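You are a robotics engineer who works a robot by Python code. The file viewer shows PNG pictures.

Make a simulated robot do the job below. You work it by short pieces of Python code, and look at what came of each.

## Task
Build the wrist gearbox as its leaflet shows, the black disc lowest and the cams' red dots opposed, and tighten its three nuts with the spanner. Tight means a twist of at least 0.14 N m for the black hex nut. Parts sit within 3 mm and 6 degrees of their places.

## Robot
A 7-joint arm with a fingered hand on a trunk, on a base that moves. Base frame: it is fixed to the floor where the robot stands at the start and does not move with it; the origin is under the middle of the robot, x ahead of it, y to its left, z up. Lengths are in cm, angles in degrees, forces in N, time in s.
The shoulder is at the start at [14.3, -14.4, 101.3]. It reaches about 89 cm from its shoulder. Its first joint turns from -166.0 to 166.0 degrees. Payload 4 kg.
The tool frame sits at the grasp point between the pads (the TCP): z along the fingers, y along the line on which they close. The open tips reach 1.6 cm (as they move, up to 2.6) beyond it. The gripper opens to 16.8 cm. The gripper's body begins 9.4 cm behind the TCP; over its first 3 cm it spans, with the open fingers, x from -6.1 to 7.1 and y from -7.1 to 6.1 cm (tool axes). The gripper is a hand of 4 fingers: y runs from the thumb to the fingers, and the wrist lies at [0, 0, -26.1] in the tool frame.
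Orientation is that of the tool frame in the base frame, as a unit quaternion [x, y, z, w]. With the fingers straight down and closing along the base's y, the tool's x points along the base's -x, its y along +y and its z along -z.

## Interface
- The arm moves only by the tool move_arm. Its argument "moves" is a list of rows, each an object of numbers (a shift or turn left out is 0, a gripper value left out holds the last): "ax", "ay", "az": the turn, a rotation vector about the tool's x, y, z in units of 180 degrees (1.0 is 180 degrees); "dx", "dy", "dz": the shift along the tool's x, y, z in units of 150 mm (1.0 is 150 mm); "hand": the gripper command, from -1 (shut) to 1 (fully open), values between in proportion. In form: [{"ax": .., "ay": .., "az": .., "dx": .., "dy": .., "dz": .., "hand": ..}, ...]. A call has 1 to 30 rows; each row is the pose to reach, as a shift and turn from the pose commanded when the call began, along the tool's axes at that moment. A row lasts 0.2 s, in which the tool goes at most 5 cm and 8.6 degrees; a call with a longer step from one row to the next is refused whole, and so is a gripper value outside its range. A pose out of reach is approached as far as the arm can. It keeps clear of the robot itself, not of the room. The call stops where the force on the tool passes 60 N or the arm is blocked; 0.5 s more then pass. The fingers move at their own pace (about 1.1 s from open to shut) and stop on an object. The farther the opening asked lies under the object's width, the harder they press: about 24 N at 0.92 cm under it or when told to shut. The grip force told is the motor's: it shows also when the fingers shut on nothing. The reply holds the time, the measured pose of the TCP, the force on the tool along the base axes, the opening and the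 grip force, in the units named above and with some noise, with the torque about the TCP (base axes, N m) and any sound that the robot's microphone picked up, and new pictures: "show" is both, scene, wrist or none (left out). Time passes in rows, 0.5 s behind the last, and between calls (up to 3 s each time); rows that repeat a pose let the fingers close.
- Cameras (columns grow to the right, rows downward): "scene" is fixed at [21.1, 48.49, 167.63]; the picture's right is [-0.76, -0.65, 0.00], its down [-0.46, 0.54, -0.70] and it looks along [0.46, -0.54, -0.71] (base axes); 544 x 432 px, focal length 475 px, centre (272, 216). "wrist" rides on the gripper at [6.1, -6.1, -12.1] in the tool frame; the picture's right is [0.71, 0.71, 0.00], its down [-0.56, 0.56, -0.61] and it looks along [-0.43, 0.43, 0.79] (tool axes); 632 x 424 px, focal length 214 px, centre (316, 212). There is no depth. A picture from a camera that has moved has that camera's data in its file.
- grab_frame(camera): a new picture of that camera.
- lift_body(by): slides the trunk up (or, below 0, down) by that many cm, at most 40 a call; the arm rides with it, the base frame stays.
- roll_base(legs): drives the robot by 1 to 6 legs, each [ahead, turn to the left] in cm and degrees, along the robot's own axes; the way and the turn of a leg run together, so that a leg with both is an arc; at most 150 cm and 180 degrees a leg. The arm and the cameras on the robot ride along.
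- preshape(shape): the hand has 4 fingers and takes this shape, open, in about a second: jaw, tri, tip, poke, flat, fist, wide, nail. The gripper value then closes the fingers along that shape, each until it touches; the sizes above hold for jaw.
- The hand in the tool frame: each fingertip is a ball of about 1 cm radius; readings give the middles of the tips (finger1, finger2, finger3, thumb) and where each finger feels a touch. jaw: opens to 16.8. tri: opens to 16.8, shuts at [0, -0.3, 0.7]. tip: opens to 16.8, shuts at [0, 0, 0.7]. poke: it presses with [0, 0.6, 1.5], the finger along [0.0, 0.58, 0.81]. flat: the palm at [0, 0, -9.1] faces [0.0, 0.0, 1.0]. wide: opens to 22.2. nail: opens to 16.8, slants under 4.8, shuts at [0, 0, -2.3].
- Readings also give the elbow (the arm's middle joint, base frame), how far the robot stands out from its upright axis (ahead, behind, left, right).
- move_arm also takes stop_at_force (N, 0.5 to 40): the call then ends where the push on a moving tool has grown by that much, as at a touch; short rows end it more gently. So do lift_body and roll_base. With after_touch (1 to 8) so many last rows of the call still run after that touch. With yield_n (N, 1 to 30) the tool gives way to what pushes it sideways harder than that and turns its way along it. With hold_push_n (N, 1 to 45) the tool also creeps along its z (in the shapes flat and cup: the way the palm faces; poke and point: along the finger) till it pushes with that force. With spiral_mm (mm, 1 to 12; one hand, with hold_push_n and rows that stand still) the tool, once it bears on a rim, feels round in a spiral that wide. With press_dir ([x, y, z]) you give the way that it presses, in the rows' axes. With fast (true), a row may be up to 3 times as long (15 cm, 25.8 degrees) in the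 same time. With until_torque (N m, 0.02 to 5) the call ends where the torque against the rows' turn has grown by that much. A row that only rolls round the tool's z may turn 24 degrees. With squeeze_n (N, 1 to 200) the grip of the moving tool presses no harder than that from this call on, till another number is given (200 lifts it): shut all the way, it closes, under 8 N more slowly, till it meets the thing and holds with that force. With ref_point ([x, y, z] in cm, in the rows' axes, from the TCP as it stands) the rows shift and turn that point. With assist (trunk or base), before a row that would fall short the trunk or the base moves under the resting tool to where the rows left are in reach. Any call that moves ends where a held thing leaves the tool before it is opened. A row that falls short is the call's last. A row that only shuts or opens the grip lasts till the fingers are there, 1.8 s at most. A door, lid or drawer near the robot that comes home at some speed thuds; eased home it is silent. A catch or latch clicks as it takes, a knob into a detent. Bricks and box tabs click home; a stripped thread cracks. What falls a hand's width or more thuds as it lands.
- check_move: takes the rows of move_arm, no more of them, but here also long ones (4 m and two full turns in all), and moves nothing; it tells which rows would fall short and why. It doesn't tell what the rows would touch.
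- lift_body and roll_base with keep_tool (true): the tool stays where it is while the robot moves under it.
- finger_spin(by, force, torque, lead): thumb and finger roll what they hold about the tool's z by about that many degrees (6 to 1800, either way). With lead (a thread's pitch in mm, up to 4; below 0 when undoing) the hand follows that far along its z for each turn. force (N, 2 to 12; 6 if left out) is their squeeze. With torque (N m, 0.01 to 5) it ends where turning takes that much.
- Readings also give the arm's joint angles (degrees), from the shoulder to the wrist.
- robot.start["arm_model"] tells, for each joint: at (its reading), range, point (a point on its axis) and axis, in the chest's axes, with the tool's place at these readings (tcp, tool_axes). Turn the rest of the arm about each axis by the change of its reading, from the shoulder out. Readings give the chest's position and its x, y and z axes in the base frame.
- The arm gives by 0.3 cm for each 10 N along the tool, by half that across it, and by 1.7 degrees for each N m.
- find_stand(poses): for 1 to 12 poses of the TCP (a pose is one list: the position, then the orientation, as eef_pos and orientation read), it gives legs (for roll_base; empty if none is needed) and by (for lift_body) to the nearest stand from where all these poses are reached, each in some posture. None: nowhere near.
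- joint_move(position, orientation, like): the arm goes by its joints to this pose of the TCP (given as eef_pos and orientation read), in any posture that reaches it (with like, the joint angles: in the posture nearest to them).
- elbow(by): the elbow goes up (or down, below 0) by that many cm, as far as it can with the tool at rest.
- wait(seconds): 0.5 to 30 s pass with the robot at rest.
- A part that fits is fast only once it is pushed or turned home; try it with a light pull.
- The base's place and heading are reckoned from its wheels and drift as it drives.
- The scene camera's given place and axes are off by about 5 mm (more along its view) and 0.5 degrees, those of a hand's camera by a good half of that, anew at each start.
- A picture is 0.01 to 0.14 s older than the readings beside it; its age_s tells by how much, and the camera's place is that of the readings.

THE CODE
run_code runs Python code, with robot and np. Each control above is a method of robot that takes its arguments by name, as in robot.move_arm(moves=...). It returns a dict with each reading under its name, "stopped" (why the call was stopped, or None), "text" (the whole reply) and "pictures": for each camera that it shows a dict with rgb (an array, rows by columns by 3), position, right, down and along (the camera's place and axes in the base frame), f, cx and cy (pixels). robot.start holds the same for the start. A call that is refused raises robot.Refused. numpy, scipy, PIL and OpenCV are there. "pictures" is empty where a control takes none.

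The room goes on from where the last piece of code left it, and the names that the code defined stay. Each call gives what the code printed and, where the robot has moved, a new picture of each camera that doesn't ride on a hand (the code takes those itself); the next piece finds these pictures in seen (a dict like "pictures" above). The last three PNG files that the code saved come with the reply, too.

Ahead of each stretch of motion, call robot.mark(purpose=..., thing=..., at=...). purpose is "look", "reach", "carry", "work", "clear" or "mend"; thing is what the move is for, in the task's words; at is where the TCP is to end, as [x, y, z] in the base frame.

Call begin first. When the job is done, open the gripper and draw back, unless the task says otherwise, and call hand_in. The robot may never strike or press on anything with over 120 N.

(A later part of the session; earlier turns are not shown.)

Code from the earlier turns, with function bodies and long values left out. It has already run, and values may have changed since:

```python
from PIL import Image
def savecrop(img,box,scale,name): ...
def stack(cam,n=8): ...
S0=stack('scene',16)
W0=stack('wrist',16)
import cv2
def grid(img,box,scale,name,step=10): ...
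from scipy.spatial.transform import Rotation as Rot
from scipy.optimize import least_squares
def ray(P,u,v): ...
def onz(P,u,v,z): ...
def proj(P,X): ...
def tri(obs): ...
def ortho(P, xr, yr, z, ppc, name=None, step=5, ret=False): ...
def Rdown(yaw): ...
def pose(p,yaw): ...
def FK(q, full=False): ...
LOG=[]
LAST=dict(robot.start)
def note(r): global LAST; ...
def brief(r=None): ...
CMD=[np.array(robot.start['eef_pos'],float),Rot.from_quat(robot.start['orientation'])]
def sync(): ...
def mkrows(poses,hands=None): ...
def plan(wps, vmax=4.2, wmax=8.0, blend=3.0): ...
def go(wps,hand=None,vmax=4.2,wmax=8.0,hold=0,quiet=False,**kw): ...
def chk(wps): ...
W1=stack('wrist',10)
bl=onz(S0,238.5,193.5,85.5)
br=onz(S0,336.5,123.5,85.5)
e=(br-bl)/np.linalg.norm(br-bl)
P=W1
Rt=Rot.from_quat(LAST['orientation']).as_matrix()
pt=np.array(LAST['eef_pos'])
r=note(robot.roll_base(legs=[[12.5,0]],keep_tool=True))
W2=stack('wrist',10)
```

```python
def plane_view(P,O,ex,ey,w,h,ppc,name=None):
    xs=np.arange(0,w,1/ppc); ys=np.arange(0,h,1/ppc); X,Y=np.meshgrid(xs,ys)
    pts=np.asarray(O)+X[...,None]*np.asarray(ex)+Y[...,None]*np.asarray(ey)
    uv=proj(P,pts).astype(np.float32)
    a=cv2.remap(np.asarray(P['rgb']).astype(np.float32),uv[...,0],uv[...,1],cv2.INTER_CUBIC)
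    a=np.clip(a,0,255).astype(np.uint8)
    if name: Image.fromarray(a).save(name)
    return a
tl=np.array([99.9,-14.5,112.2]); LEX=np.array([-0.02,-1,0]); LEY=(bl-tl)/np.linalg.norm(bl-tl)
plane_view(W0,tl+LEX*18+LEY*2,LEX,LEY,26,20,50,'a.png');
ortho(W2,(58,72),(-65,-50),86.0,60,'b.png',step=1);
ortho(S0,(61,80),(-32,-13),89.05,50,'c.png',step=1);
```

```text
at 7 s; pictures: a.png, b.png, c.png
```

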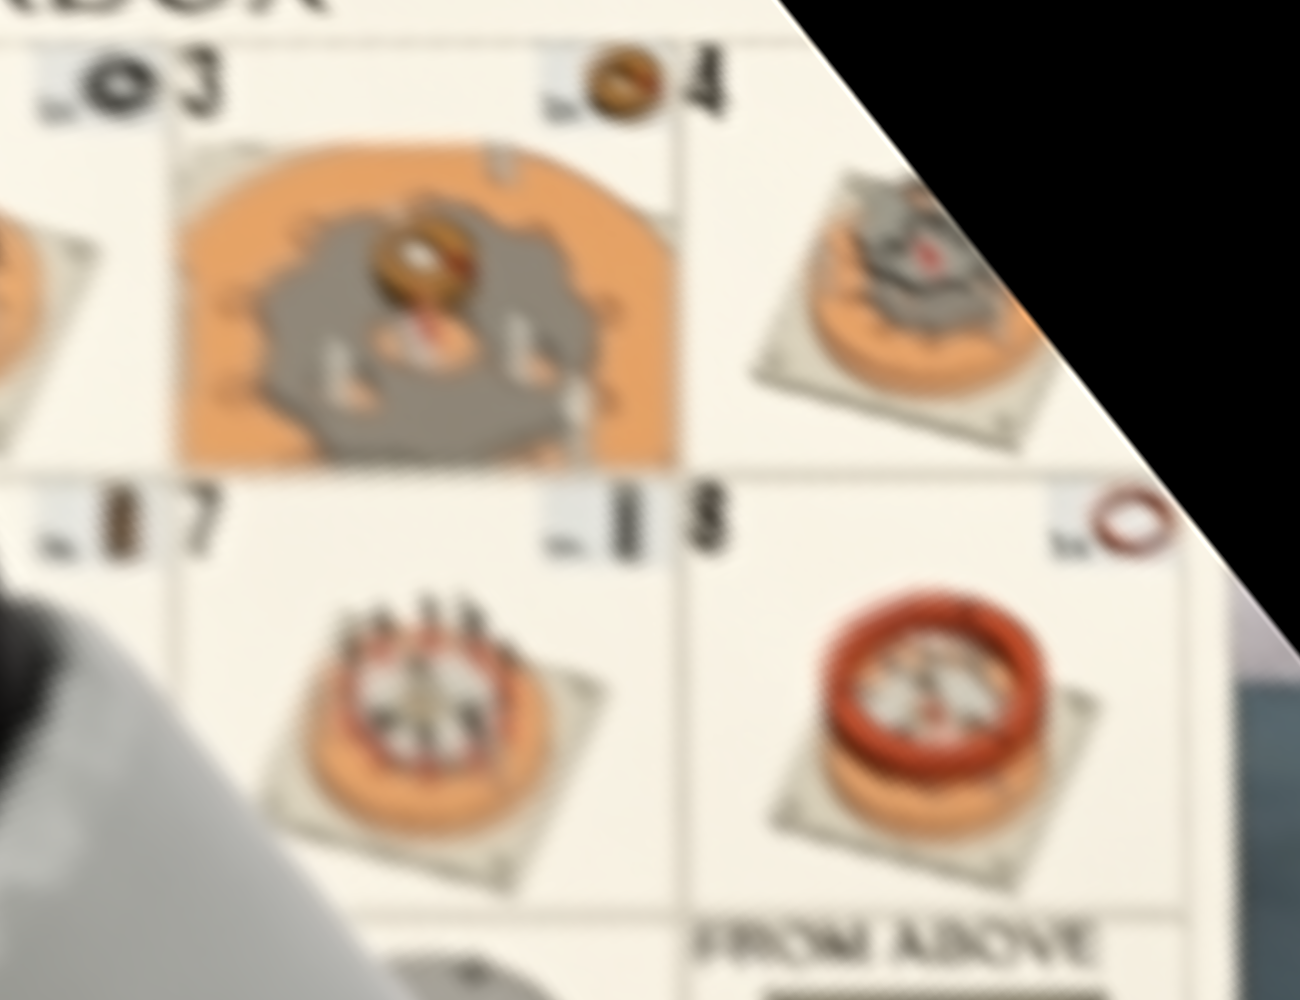

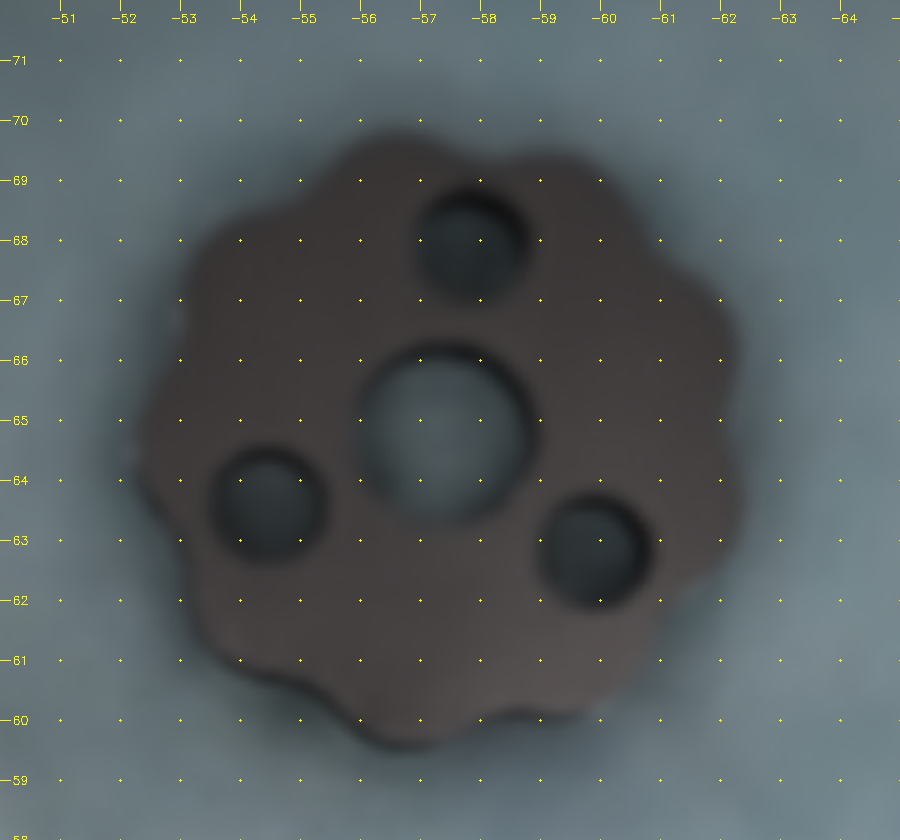

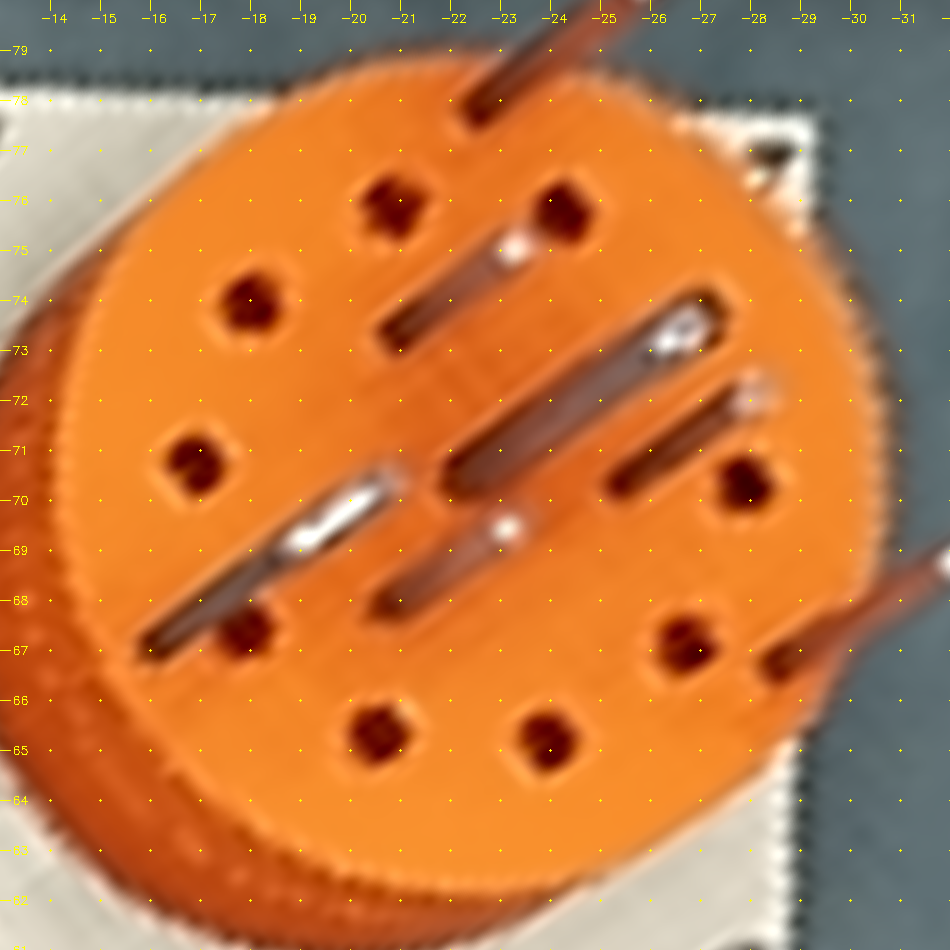

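```python
VIEWS={'W0':W0,'W1':W1,'W2':W2}
def snap(name,n=12,save=True):
    P=stack('wrist',n); P['rd']={k:v for k,v in LAST.items() if k!='pictures'}; P['cmd']=(CMD[0].copy(),CMD[1]); VIEWS[name]=P
    if save: savecrop(P['rgb'],(0,0,632,424),2,'wrist.png')
    Rt=Rot.from_quat(LAST['orientation']).as_matrix(); pt=np.array(LAST['eef_pos'])
    print(name,'cam in tool',Rt.T@(P['position']-pt),'by cmd',CMD[1].inv().apply(P['position']-CMD[0]),'tips',LAST['fingertips'])
    return P
def H(w): return float(np.clip(w/8.4-1,-1,1))
robot.mark(purpose='reach',thing='black disc',at=[64.9,-57.2,88])
go([((64.9,-57.2,92),Rdown(-82.2))],hand=H(12.2))
W3=snap('W3')
ortho(W3,(58,72),(-65,-50),86.0,60,'b.png',step=1);
```

```text
t 8.6 pos [64.85, -57.18, 92.01] yaw -82.3 tilt 0.1 F [0.2, 1.1, -0.7] T [0.04, -0.04, -0.01] w 12.23 ff 0.0 stop None q [93.7, -31.3, 69.9, 20.2, -68.7, 89.8, -1.2]
    joints allow a turn about the tool's z of: [310.0, -180.0]
W3 cam in tool [  6.17  -6.2  -12.1 ] by cmd [  6.19  -6.26 -12.11] tips [[7.07, -0.05, 0.68], [-0.13, 7.02, 0.69], [-6.99, -0.01, 0.65], [-0.01, -7.02, 0.72]]
at 9 s; pictures: scene, wrist.png, b.png
```

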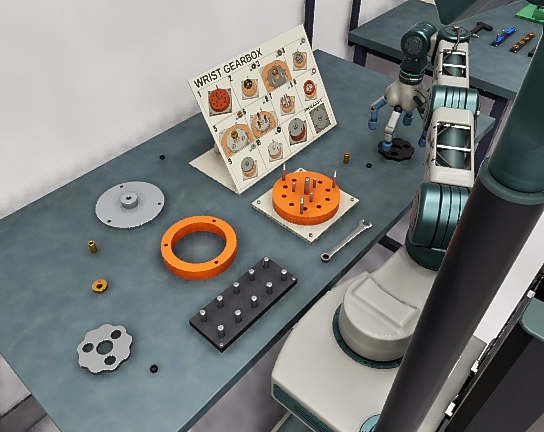

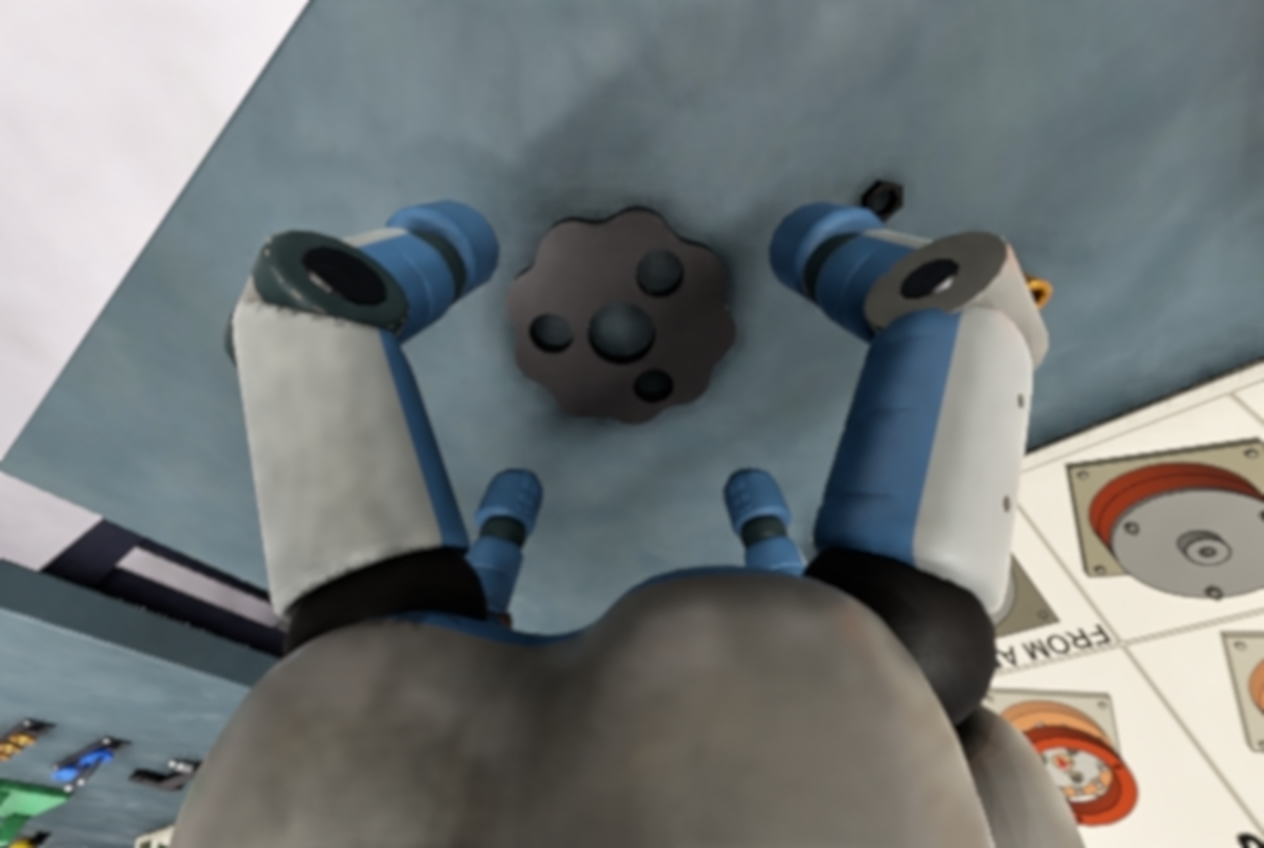

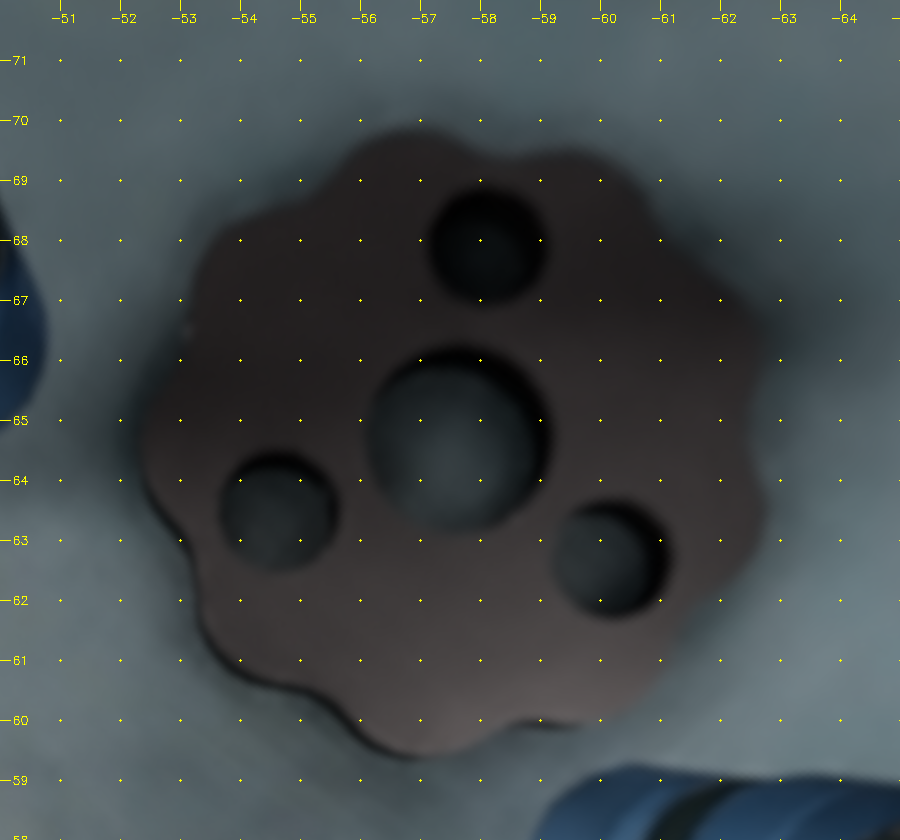

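```python
from scipy.ndimage import map_coordinates, gaussian_filter
# nominal camera in the tool frame
RC0=np.array([[0.7071,0.7071,0],[-0.5583,0.5583,-0.6136],[-0.4339,0.4339,0.7896]]).T
u_,_,vt_=np.linalg.svd(RC0); RC0=u_@vt_; TC0=np.array([6.1,-6.1,-12.1])
def toolcam(P,E=np.zeros(6)):
    R=RC0@Rot.from_rotvec(np.radians(E[3:])).as_matrix()
    Q=dict(P); Q.update(position=TC0+E[:3],right=R[:,0],down=R[:,1],along=R[:,2]); return Q
def overlay(P,pts_list,box,scale,name,img=None,gain=1.0):
    im=Image.fromarray(np.clip(np.asarray(P['rgb'] if img is None else img)*gain,0,255).astype(np.uint8)).crop(box)
    a=np.array(im.resize((int(im.width*scale),int(im.height*scale)),Image.BICUBIC)).copy()
    cols=[(255,255,0),(255,0,255),(0,255,0),(0,255,255),(255,0,0)]
    for i,uv in enumerate(pts_list):
        for u,v in np.asarray(uv).reshape(-1,2):
            if np.isfinite(u) and abs(u)<5000 and abs(v)<5000: cv2.circle(a,(int((u-box[0]+0.5)*scale),int((v-box[1]+0.5)*scale)),1,cols[i%5],-1)
    if name: Image.fromarray(a).save(name)
    return a
def ball(P,c,r,n=60):
    d=np.asarray(c,float)-P['position']; L=np.linalg.norm(d); d=d/L
    a=np.cross(d,[0.3,0.5,0.1]); a/=np.linalg.norm(a); b=np.cross(d,a); t=np.linspace(0,2*np.pi,n,endpoint=False)
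    rr=r*np.sqrt(1-(r/L)**2)
    return proj(P,np.asarray(c)-d*r*r/L+rr*(np.outer(np.cos(t),a)+np.outer(np.sin(t),b)))
Q=toolcam(W3)
tips=[[7.04,0,0.7],[0,7.04,0.7],[-7.04,0,0.7],[0,-7.04,0.7]]
overlay(Q,[np.vstack([ball(Q,t,1.0) for t in tips]),proj(Q,np.array(tips))],(170,80,470,300),4.5,'a.png')
Q=toolcam(W2)
tips=[[9.33,0,0.7],[0,9.33,0.7],[-9.33,0,0.7],[0,-9.33,0.7]]
overlay(Q,[np.vstack([ball(Q,t,1.0) for t in tips]),proj(Q,np.array(tips))],(130,50,500,300),4,'b.png');
```

```text
at 9 s; pictures: a.png, b.png
```

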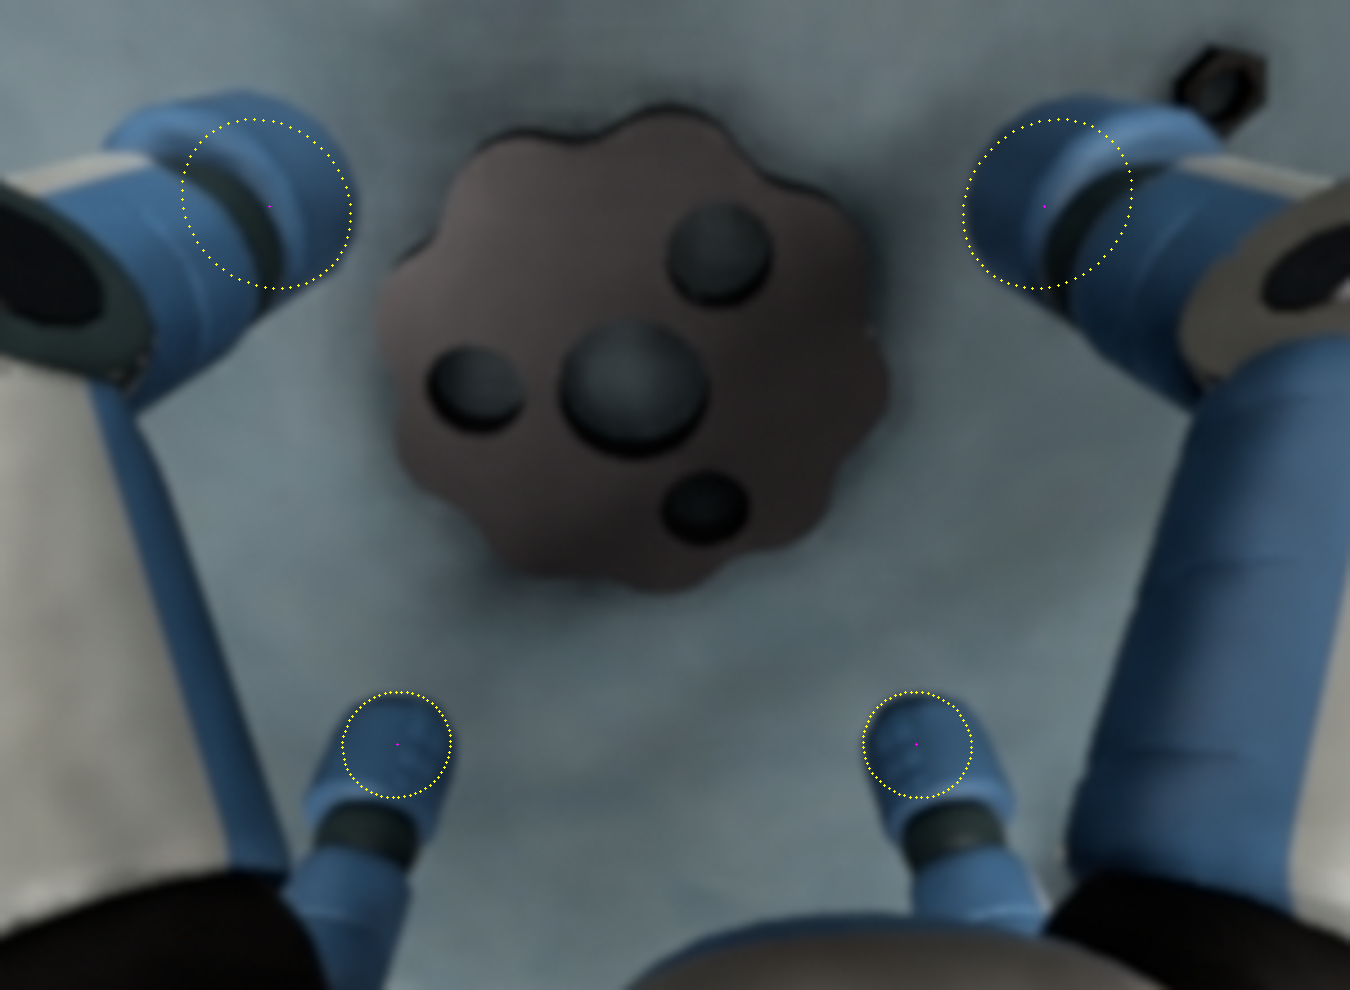

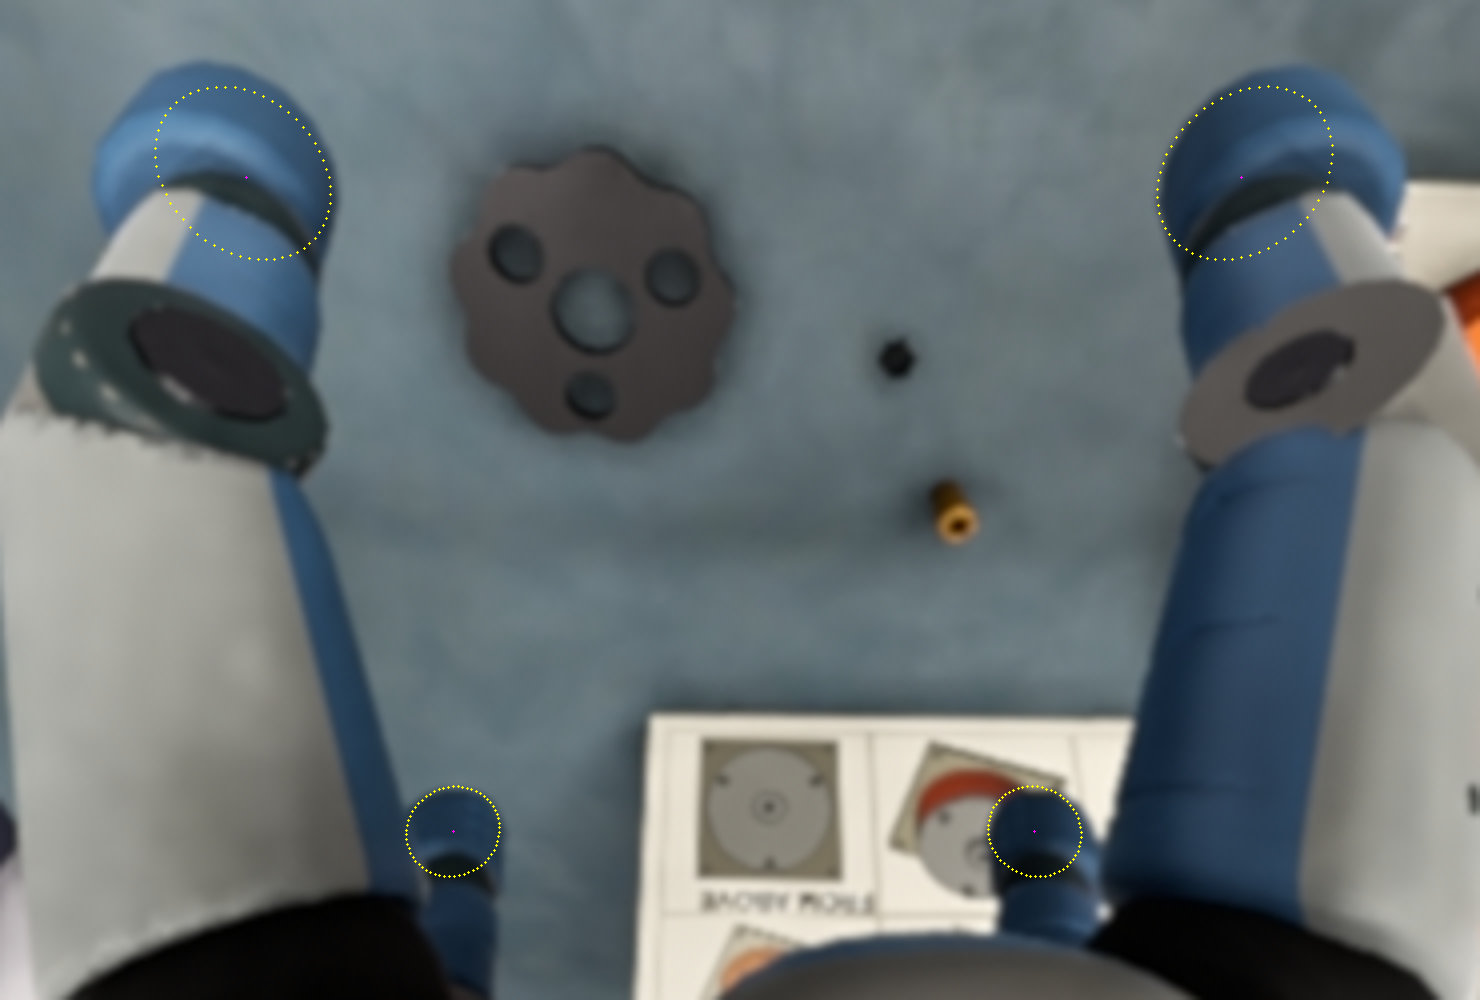

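```python
E_HE=np.zeros(6)
def cam(P,E=None,N=None):
    # corrected camera; E: mount error (shift in tool axes cm, turn in camera axes deg); N: per view error (base axes cm, deg)
    E=E_HE if E is None else E
    Rg=np.stack([P['right'],P['down'],P['along']],1); u,_,vt=np.linalg.svd(Rg); Rg=u@vt
    Rt=Rg@RC0.T
    pos=P['position']+Rt@E[:3]; R=Rg@Rot.from_rotvec(np.radians(E[3:6])).as_matrix()
    if N is not None:
        pos=pos+N[:3]; R=Rot.from_rotvec(np.radians(N[3:])).as_matrix()@R
    return dict(rgb=P['rgb'],f=P['f'],cx=P['cx'],cy=P['cy'],position=pos,right=R[:,0],down=R[:,1],along=R[:,2])
def tcp_of(P):
    Rg=np.stack([P['right'],P['down'],P['along']],1); u,_,vt=np.linalg.svd(Rg); Rg=u@vt
    Rt=Rg@RC0.T; return P['position']-Rt@TC0,Rot.from_matrix(Rt)
def circ(c,r,n=36,a0=0,a1=360):
    t=np.radians(np.linspace(a0,a1,n,endpoint=(a1-a0)<360))
    nn=np.stack([np.cos(t),np.sin(t),0*t],1); tt=np.stack([-np.sin(t),np.cos(t),0*t],1)
    return np.asarray(c,float)+r*nn,tt,nn
def cyclo(e,rp,R=5.5,n=108):
    t=np.linspace(0,2*np.pi,n,endpoint=False)
    c=np.stack([R*np.cos(t)-e*np.cos(10*t),R*np.sin(t)-e*np.sin(10*t),0*t],1)
    d=np.stack([-R*np.sin(t)+10*e*np.sin(10*t),R*np.cos(t)-10*e*np.cos(10*t),0*t],1); d/=np.linalg.norm(d,axis=1)[:,None]
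    nn=np.stack([d[:,1],-d[:,0],0*t],1)
    return c-rp*nn,d,nn     # a valley at angle 0
def Rz(a): return Rot.from_euler('z',a,degrees=True).as_matrix()
def samp(img,uv):
    return np.stack([map_coordinates(img[...,c],[uv[...,1],uv[...,0]],order=1,mode='nearest') for c in range(3)],-1)
def find_edges(C,pts,tan,rad,minc=6,feat=None):
    uv=proj(C,pts); t2=proj(C,pts+0.01*tan)-uv; t2/=np.linalg.norm(t2,axis=1)[:,None]; n2=np.stack([t2[:,1],-t2[:,0]],1)
    s=np.arange(-rad-1.5,rad+1.51,0.25)
    img=C['rgb']; pr=0
    for o in (-0.7,0,0.7): pr=pr+samp(img,uv[:,None,:]+s[None,:,None]*n2[:,None,:]+o*t2[:,None,:])/3
    g=(pr[:,4:]-pr[:,:-4]); sc=s[2:-2]
    from scipy.ndimage import gaussian_filter1d
    g=gaussian_filter1d(g,1.5,axis=1,mode='nearest')
    m=np.linalg.norm(g,axis=2) if feat is None else np.abs(g@np.asarray(feat,float))
    out=np.full((len(pts),2),np.nan); st=np.zeros(len(pts))
    for i in range(len(pts)):
        if not(3<uv[i,0]<img.shape[1]-4 and 3<uv[i,1]<img.shape[0]-4): continue
        mi=m[i]; pk=[k for k in range(1,len(sc)-1) if mi[k]>=mi[k-1] and mi[k]>mi[k+1] and abs(sc[k])<=rad and mi[k]>minc]
        if not pk: continue
        k=max(pk,key=lambda k:mi[k]*np.exp(-0.5*(sc[k]/(0.8*rad))**2))
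        den=mi[k-1]-2*mi[k]+mi[k+1]; off=0.5*(mi[k-1]-mi[k+1])/den if den<0 else 0
        out[i]=uv[i]+(sc[k]+0.25*off)*n2[i]; st[i]=mi[k]
    return out,n2,st
def efit(model,p0,free,views,prior=None,rads=(3,2,1.5,1.2),minc=4,feat=None,verbose=True,fs=0.25):
    # model(p,key,sel)-> camera, pts, tan, usable ; sel: camera position frozen per round
    p=dict(p0); prior=prior or {}
    for rad in rads:
        data=[]
        for k in views:
            C,pts,tan,ok,st=model(p,k,None)
            obs,n2,s=find_edges(C,pts,tan,rad,minc,feat); ok=ok&np.isfinite(obs[:,0])
            data.append((k,obs,n2,ok,st))
        def res(x):
            q=dict(p); q.update(zip(free,x)); rr=[]
            for k,obs,n2,ok,st in data:
                C,pts,_,_,_=model(q,k,st); rr.append(((proj(C,pts[ok])-obs[ok])*n2[ok]).sum(1))
            rr=np.concatenate(rr); rr=np.sign(rr)*fs*np.sqrt(2*np.log1p(0.5*(rr/fs)**2)) if rad<2.5 else np.sign(rr)*np.sqrt(2*np.log1p(0.5*rr**2))
            return np.concatenate([rr,[0.4*(q[n]-m)/sd for n,(m,sd) in prior.items()]])
        sol=least_squares(res,[p[n] for n in free],diff_step=None,method='lm' if len(free)>0 else 'trf')
        p.update(zip(free,sol.x))
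    cov=np.linalg.pinv(sol.jac.T@sol.jac)*0.3**2
    if verbose:
        print(' '.join('%s=%.3f(%.3f)'%(n,p[n],np.sqrt(cov[i,i])) for i,n in enumerate(free)),'| n',[int(d[3].sum()) for d in data],'rms %.2f'%np.sqrt(np.mean(sol.fun**2)))
    p['_data']=data; return p
def showfit(model,p,k,name,scale=None,gain=1.0,pad=15):
    C,pts,tan,ok,st=model(p,k,None); uv=proj(C,pts[ok]); d=[d for d in p.get('_data',[]) if d[0]==k]
    lo=np.maximum(uv.min(0)-pad,0).astype(int); hi=np.minimum(uv.max(0)+pad,[C['rgb'].shape[1],C['rgb'].shape[0]]).astype(int)
    scale=scale or min(12,1100/max(hi-lo))
    overlay(C,[uv]+([d[0][1][d[0][3]]] if d else []),(lo[0],lo[1],hi[0],hi[1]),scale,name,gain=gain)
DISC=dict(e=0.25,rp=0.53,rc=3.2,rh=1.0,rb=1.52,th=0.8,sc=1.0,ph=0.0,tx=0.0,ty=0.0)
def disc_edges(p,C,st):
    o,ot,on=cyclo(p['e'],p['rp']); M=Rz(p['ph']); o,ot,on=o@M.T,ot@M.T,on@M.T
    parts=[(o,ot,on),circ((0,0,0),p['rb'],36)]+[circ(Rz(120*i)@np.array([p['rc'],0,0]),p['rh'],24) for i in range(3)]
    pts=np.vstack([a[0] for a in parts])*p['sc']; tan=np.vstack([a[1] for a in parts]); nn=np.vstack([a[2] for a in parts])
    M=Rot.from_rotvec(np.radians([p['tx'],p['ty'],0])).as_matrix()@Rz(p['a']); c=np.array([p['x'],p['y'],p['z']])
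    outer=np.arange(len(pts))<len(o)
    if st is None:
        v=C['position']-(pts@M.T+c); v/=np.linalg.norm(v,axis=1)[:,None]
        st=outer&(((nn@M.T)*v).sum(1)>0)
    pts=pts.copy(); pts[st,2]-=p['th']
    return pts@M.T+c,tan@M.T,np.ones(len(pts),bool),st
def disc_model(p,k,st):
    C=cam(VIEWS[k]); return (C,)+disc_edges(p,C,st)
for k in('W2','W3'):
    p=efit(disc_model,dict(DISC,x=64.7,y=-57.5,z=86.1,a=-7.5),['x','y','z','a','e','rp','rh','rb','th','ph'],[k],minc=2)
showfit(disc_model,p,'W3','a.png',gain=2)
p=efit(disc_model,dict(DISC,x=64.7,y=-57.5,z=86.1,a=-7.5),['x','y','z','a','e','rp','rh','rb','th','ph','sc'],['W2','W3'],minc=2)
```

```text
x=64.870(0.024) y=-57.474(0.015) z=85.630(0.080) a=-8.135(0.142) e=0.238(0.008) rp=0.492(0.014) rh=1.006(0.006) rb=1.610(0.009) th=1.367(0.089) ph=-0.231(0.262) | n [210] rms 0.19
x=64.600(0.012) y=-57.580(0.010) z=86.203(0.032) a=-8.231(0.095) e=0.244(0.005) rp=0.498(0.010) rh=0.987(0.004) rb=1.549(0.006) th=0.868(0.046) ph=-0.150(0.155) | n [207] rms 0.19
x=64.362(0.015) y=-57.368(0.012) z=86.853(0.041) a=-8.260(0.092) e=0.240(0.005) rp=0.495(0.009) rh=0.983(0.004) rb=1.545(0.006) th=0.792(0.042) ph=-0.066(0.150) sc=0.964(0.003) | n [180, 207] rms 0.31
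at 9 s; pictures: a.png
```

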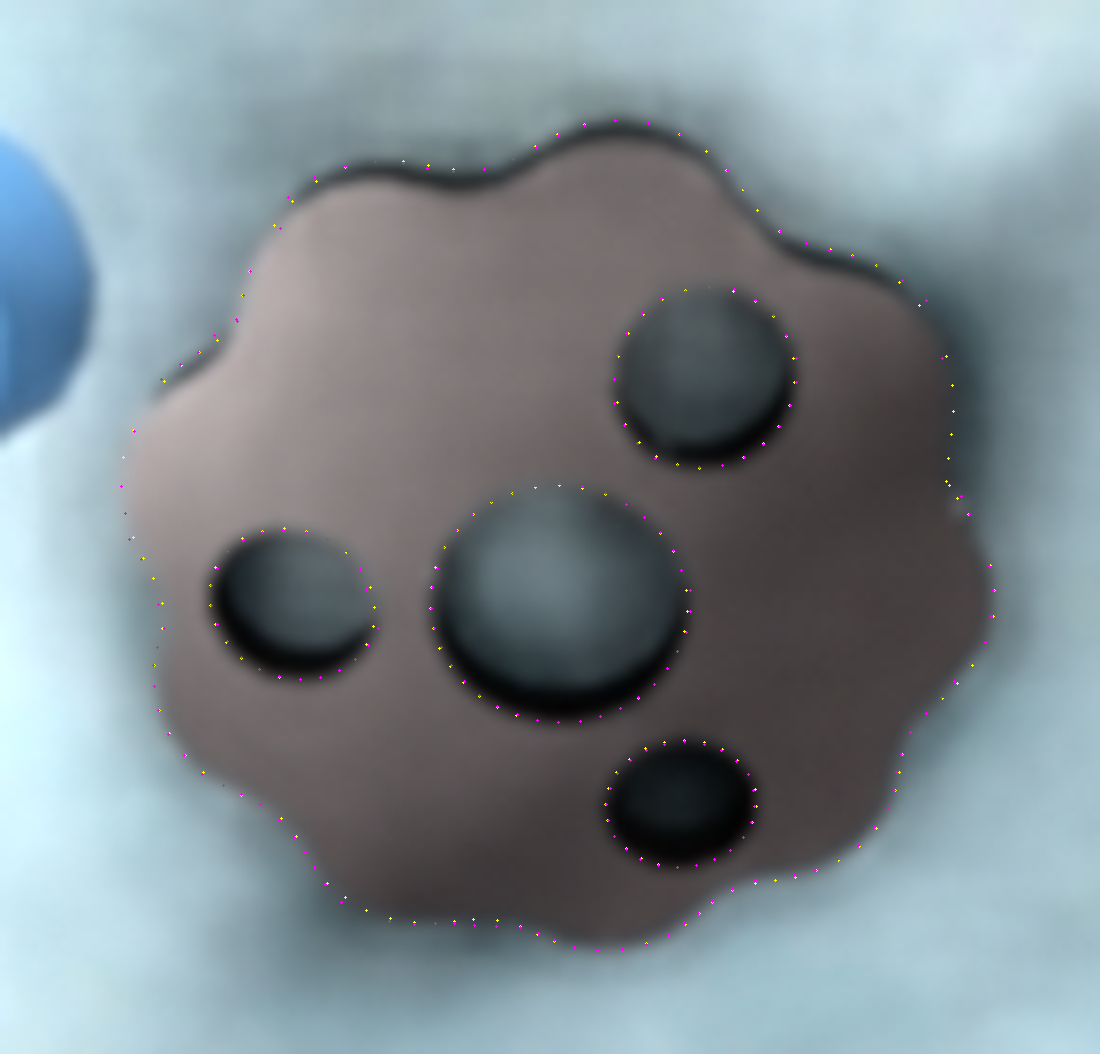

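```python
DISC.update(e=0.245,rp=0.5,rh=0.99,rb=1.55,th=0.8)
def line(dp,step=0.1,R=None,hand=None,hold=0,quiet=False,**kw):
    # straight, even, short rows from the commanded pose; dp in base axes
    dp=np.asarray(dp,float); n=max(1,int(np.ceil(np.linalg.norm(dp)/step-1e-6))); n=min(n,30-hold)
    p0,R0=CMD[0].copy(),CMD[1]; R=R or R0; rv=(R0.inv()*R).as_rotvec()
    poses=[(p0+dp*(i+1)/n,R0*Rot.from_rotvec(rv*(i+1)/n)) for i in range(n)]; poses+=[poses[-1]]*hold
    r=note(robot.move_arm(moves=mkrows(poses,[hand]*len(poses)),**kw))
    if r['stopped']: sync()
    else: CMD[0],CMD[1]=poses[-1]
    if not quiet: brief(r)
    return r
go([((64.77,-57.36,87.7),Rdown(-83.2))])
W4=snap('W4',save=False)
p=efit(disc_model,dict(DISC,x=64.6,y=-57.55,z=86.2,a=-8.2),['x','y','z','a'],['W4'],minc=2)
r=line((0,0,-1.3),0.1,stop_at_force=3)
W5=snap('W5')
print(tcp_of(W5)[0])
p=efit(disc_model,dict(DISC,x=64.6,y=-57.55,z=86.2,a=-8.2),['x','y','z','a'],['W5'],minc=2)
```

```text
t 9.7 pos [64.86, -57.4, 87.69] yaw -83.1 tilt 0.3 F [1.3, 0.4, 0.3] T [0.0, -0.01, 0.0] w 12.24 ff 0.1 stop None q [95.4, -33.2, 79.4, 10.7, -69.8, 89.8, 1.0]
    joints allow a turn about the tool's z of: [310.0, -180.0]
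W4 cam in tool [  6.22  -6.29 -12.07] by cmd [  6.15  -6.27 -12.04] tips [[7.07, -0.05, 0.68], [-0.13, 7.02, 0.69], [-6.99, -0.01, 0.65], [-0.01, -7.02, 0.72]]
x=64.595(0.004) y=-57.516(0.003) z=86.337(0.007) a=-8.171(0.062) | n [215] rms 0.18
t 11.1 pos [64.8, -57.36, 87.69] yaw -83.1 tilt 0.2 F [0.0, 0.1, 0.1] T [-0.01, 0.07, -0.03] w 12.27 ff 0.1 stop stopped in row 5: the force on the tool changed by as much as was asked; the commanded pose now lies on the row's line, as far along as the tool got q [95.4, -33.3, 79.6, 10.4, -69.8, 89.9, 1.0]
    touch: [-, -, -, [-0.09, -7.64, 1.64]]
    joints allow a turn about the tool's z of: [310.0, -180.0]
    stopped in row 5: the force on the tool changed by as much as was asked; the commanded pose now lies on the row's line, as far along as the tool got
W5 cam in tool [  6.06  -6.1  -11.94] by cmd [  6.06  -6.1  -11.94] tips [[7.07, -0.05, 0.68], [-0.13, 7.02, 0.69], [-7.09, 0.01, 0.68], [-0.02, -7.13, 0.73]]
[ 64.79 -57.4   87.52]
x=64.713(0.004) y=-57.650(0.004) z=86.267(0.007) a=-8.082(0.064) | n [214] rms 0.19
at 11 s; pictures: scene, wrist.png
```

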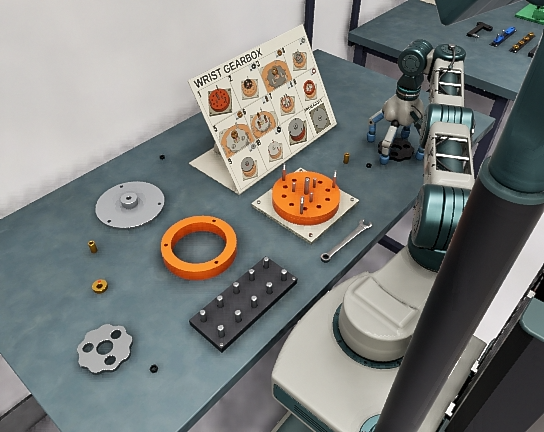

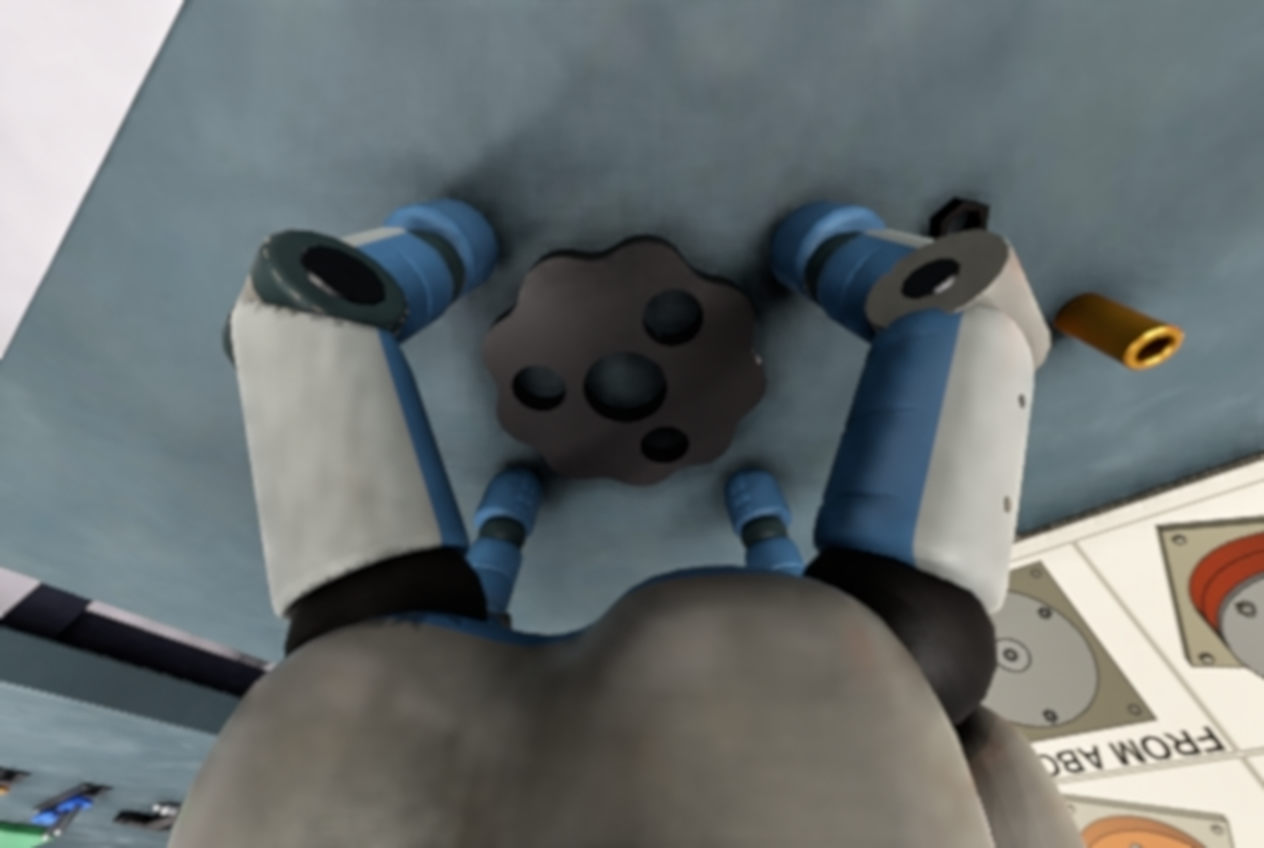

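```python
DISC['sc']=0.968
FLIP=Rot.from_quat([0,1,0,0]).as_matrix()   # hand frame: tool frame turned so that z is up (x=-tool x, y=tool y); equals base axes at yaw 0
def hcam(P,E=None):
    E=E_HE if E is None else E
    R=FLIP@RC0@Rot.from_rotvec(np.radians(E[3:6])).as_matrix()
    return dict(rgb=P['rgb'],f=P['f'],cx=P['cx'],cy=P['cy'],position=FLIP@(TC0+E[:3]),right=R[:,0],down=R[:,1],along=R[:,2])
def disc_h(p,k,st):
    C=hcam(VIEWS[k]); return (C,)+disc_edges(p,C,st)
for k,z in (('W3',-5.3),('W4',-1),('W5',-0.8)):
    p=efit(disc_h,dict(DISC,x=0.2,y=-0.2,z=z,a=75),['x','y','z','a'],[k],minc=2,rads=(5,3,2,1.5,1.2))
    p=efit(disc_h,p,['x','y','z','a','tx','ty'],[k],minc=2)
```

```text
x=0.232(0.005) y=-0.437(0.004) z=-5.242(0.011) a=74.060(0.076) | n [206] rms 0.20
x=0.226(0.005) y=-0.432(0.005) z=-5.242(0.015) a=73.950(0.083) tx=-0.425(0.162) ty=-0.465(0.190) | n [207] rms 0.19
x=0.016(0.004) y=-0.283(0.004) z=-0.896(0.007) a=74.926(0.063) | n [215] rms 0.19
x=0.013(0.004) y=-0.279(0.004) z=-0.897(0.009) a=74.800(0.068) tx=-0.367(0.102) ty=-0.307(0.120) | n [215] rms 0.17
x=0.044(0.004) y=-0.299(0.004) z=-0.834(0.007) a=74.962(0.064) | n [213] rms 0.18
x=0.042(0.004) y=-0.295(0.004) z=-0.834(0.009) a=74.873(0.069) tx=-0.247(0.103) ty=-0.232(0.119) | n [212] rms 0.18
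at 11 s; pictures: none, as the robot has not moved
```

```python
r=line((0,0,0.04),0.1,hand=H(8.5),hold=3,squeeze_n=10)
print(r['fingertips'])
robot.mark(purpose='carry',thing='black disc',at=[70.5,-22.4,91.5])
r=line((0,0,2.4),0.8)
W6=snap('W6')
p=efit(disc_h,dict(DISC,x=0.1,y=-0.25,z=-0.85,a=75),['x','y','z','a'],['W6'],minc=2,rads=(5,3,2,1.5,1.2))
p=efit(disc_h,p,['x','y','z','a','tx','ty'],['W6'],minc=2)
showfit(disc_h,p,'W6','a.png',gain=2)
```

```text
t 12.3 pos [64.8, -57.34, 87.74] yaw -83.1 tilt 0.1 F [-1.4, 0.1, 0.8] T [0.06, 0.06, 0.0] w 9.43 ff 9.8 stop None q [95.3, -33.3, 79.5, 10.6, -69.8, 89.9, 1.0]
    mean force: [-0.74, -0.37, 1.35]
    touch: [[5.25, 0.03, 0.78], [0.01, 4.84, 0.72], [-5.12, 0.24, 0.76], [0.23, -5.17, 0.81]]
    joints allow a turn about the tool's z of: [310.0, -180.0]
[[5.68, -0.05, 0.65], [-0.03, 5.51, 0.55], [-5.58, -0.07, 0.61], [-0.06, -5.65, 0.59]]
t 13.3 pos [65.0, -57.43, 90.06] yaw -83.1 tilt 0.3 F [0.5, -0.1, -4.1] T [0.03, 0.02, 0.0] w 9.43 ff 10.4 stop None q [94.3, -32.0, 74.3, 15.8, -69.1, 89.8, 0.1]
    touch: [[5.03, -0.02, 0.77], [-0.02, 4.88, 0.64], [-4.93, 0.09, 0.68], [0.31, -5.1, 0.76]]
    joints allow a turn about the tool's z of: [310.0, -180.0]
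W6 cam in tool [  6.19  -6.19 -11.96] by cmd [  6.08  -6.02 -11.89] tips [[5.68, -0.05, 0.65], [-0.03, 5.51, 0.55], [-5.58, -0.07, 0.61], [-0.06, -5.65, 0.59]]
x=0.087(0.005) y=-0.119(0.004) z=-0.945(0.008) a=74.654(0.074) | n [204] rms 0.24
x=0.079(0.005) y=-0.122(0.005) z=-0.928(0.011) a=74.590(0.083) tx=-0.266(0.113) ty=0.072(0.132) | n [203] rms 0.23
at 13 s; pictures: scene, wrist.png, a.png
```

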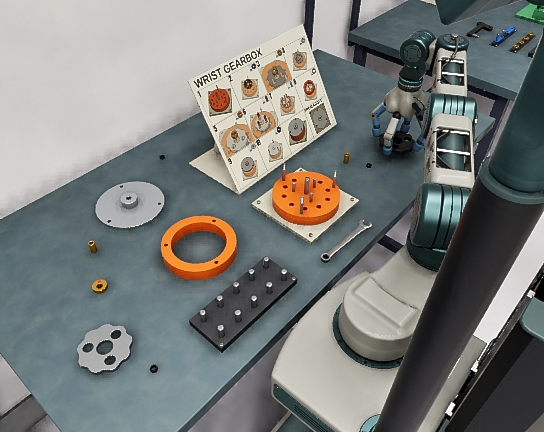

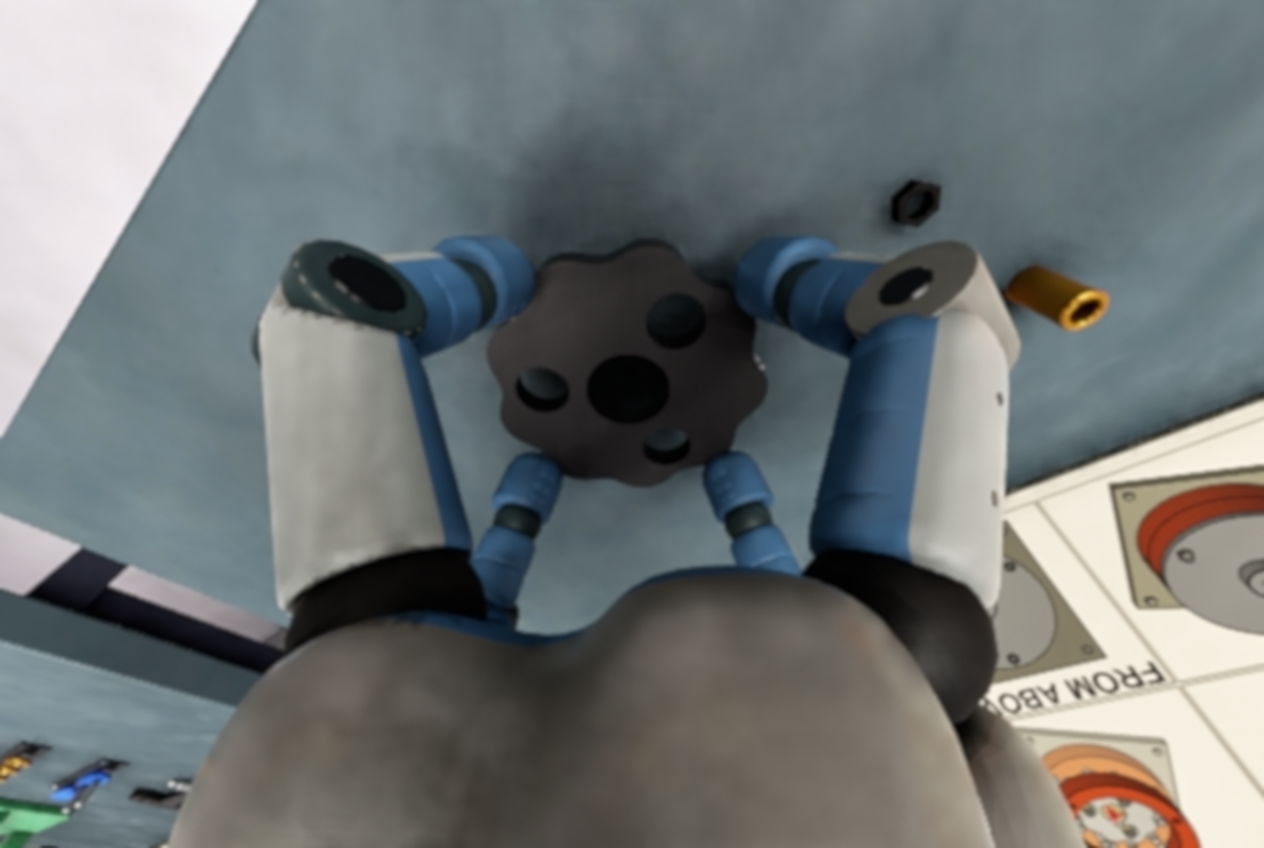

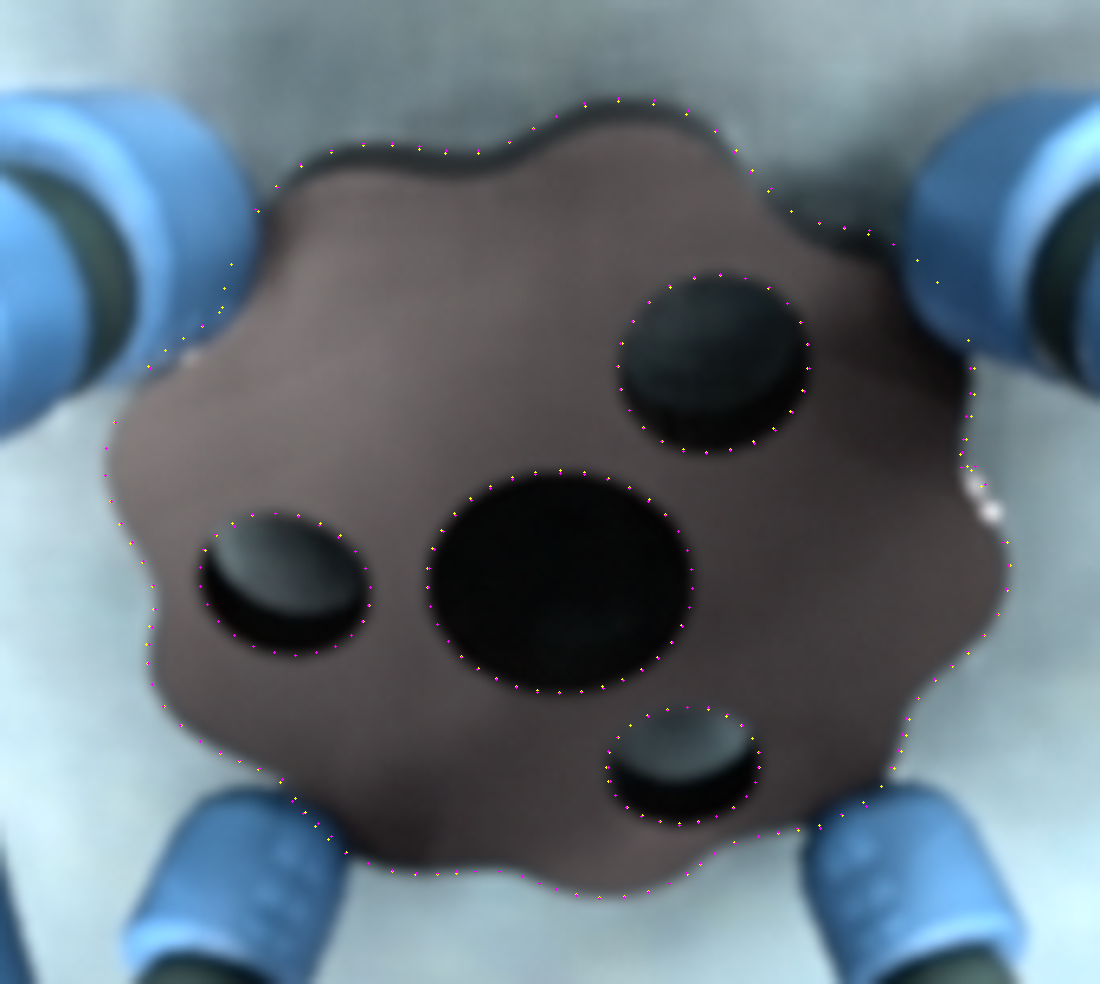

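```python
HELD=dict(x=0.087,y=-0.119,z=-0.945,a=74.65)
go([((66,-53,97),Rdown(-76)),((72.5,-22.4,100.5),Rdown(-46.2))])
W7=snap('W7')
ortho(cam(W7),(58,82),(-34,-10),89.6,45,'b.png',step=1);
```

```text
t 16.0 pos [72.47, -22.38, 100.44] yaw -46.4 tilt 0.3 F [-0.8, 2.0, 0.2] T [0.05, -0.02, 0.0] w 9.01 ff 10.0 stop None q [126.1, -106.3, 50.5, 39.6, -68.9, 90.3, 5.7]
    touch: [[4.72, 0.04, 0.78], [-0.03, 4.54, 0.89], -, -]
    joints allow a turn about the tool's z of: [40.0, -190.0]
W7 cam in tool [  6.07  -5.96 -11.88] by cmd [  6.12  -5.89 -11.85] tips [[5.62, 0.0, 0.75], [-0.03, 5.39, 0.73], [-5.45, -0.02, 0.65], [0.04, -5.47, 0.57]]
at 17 s; pictures: scene, wrist.png, b.png
```

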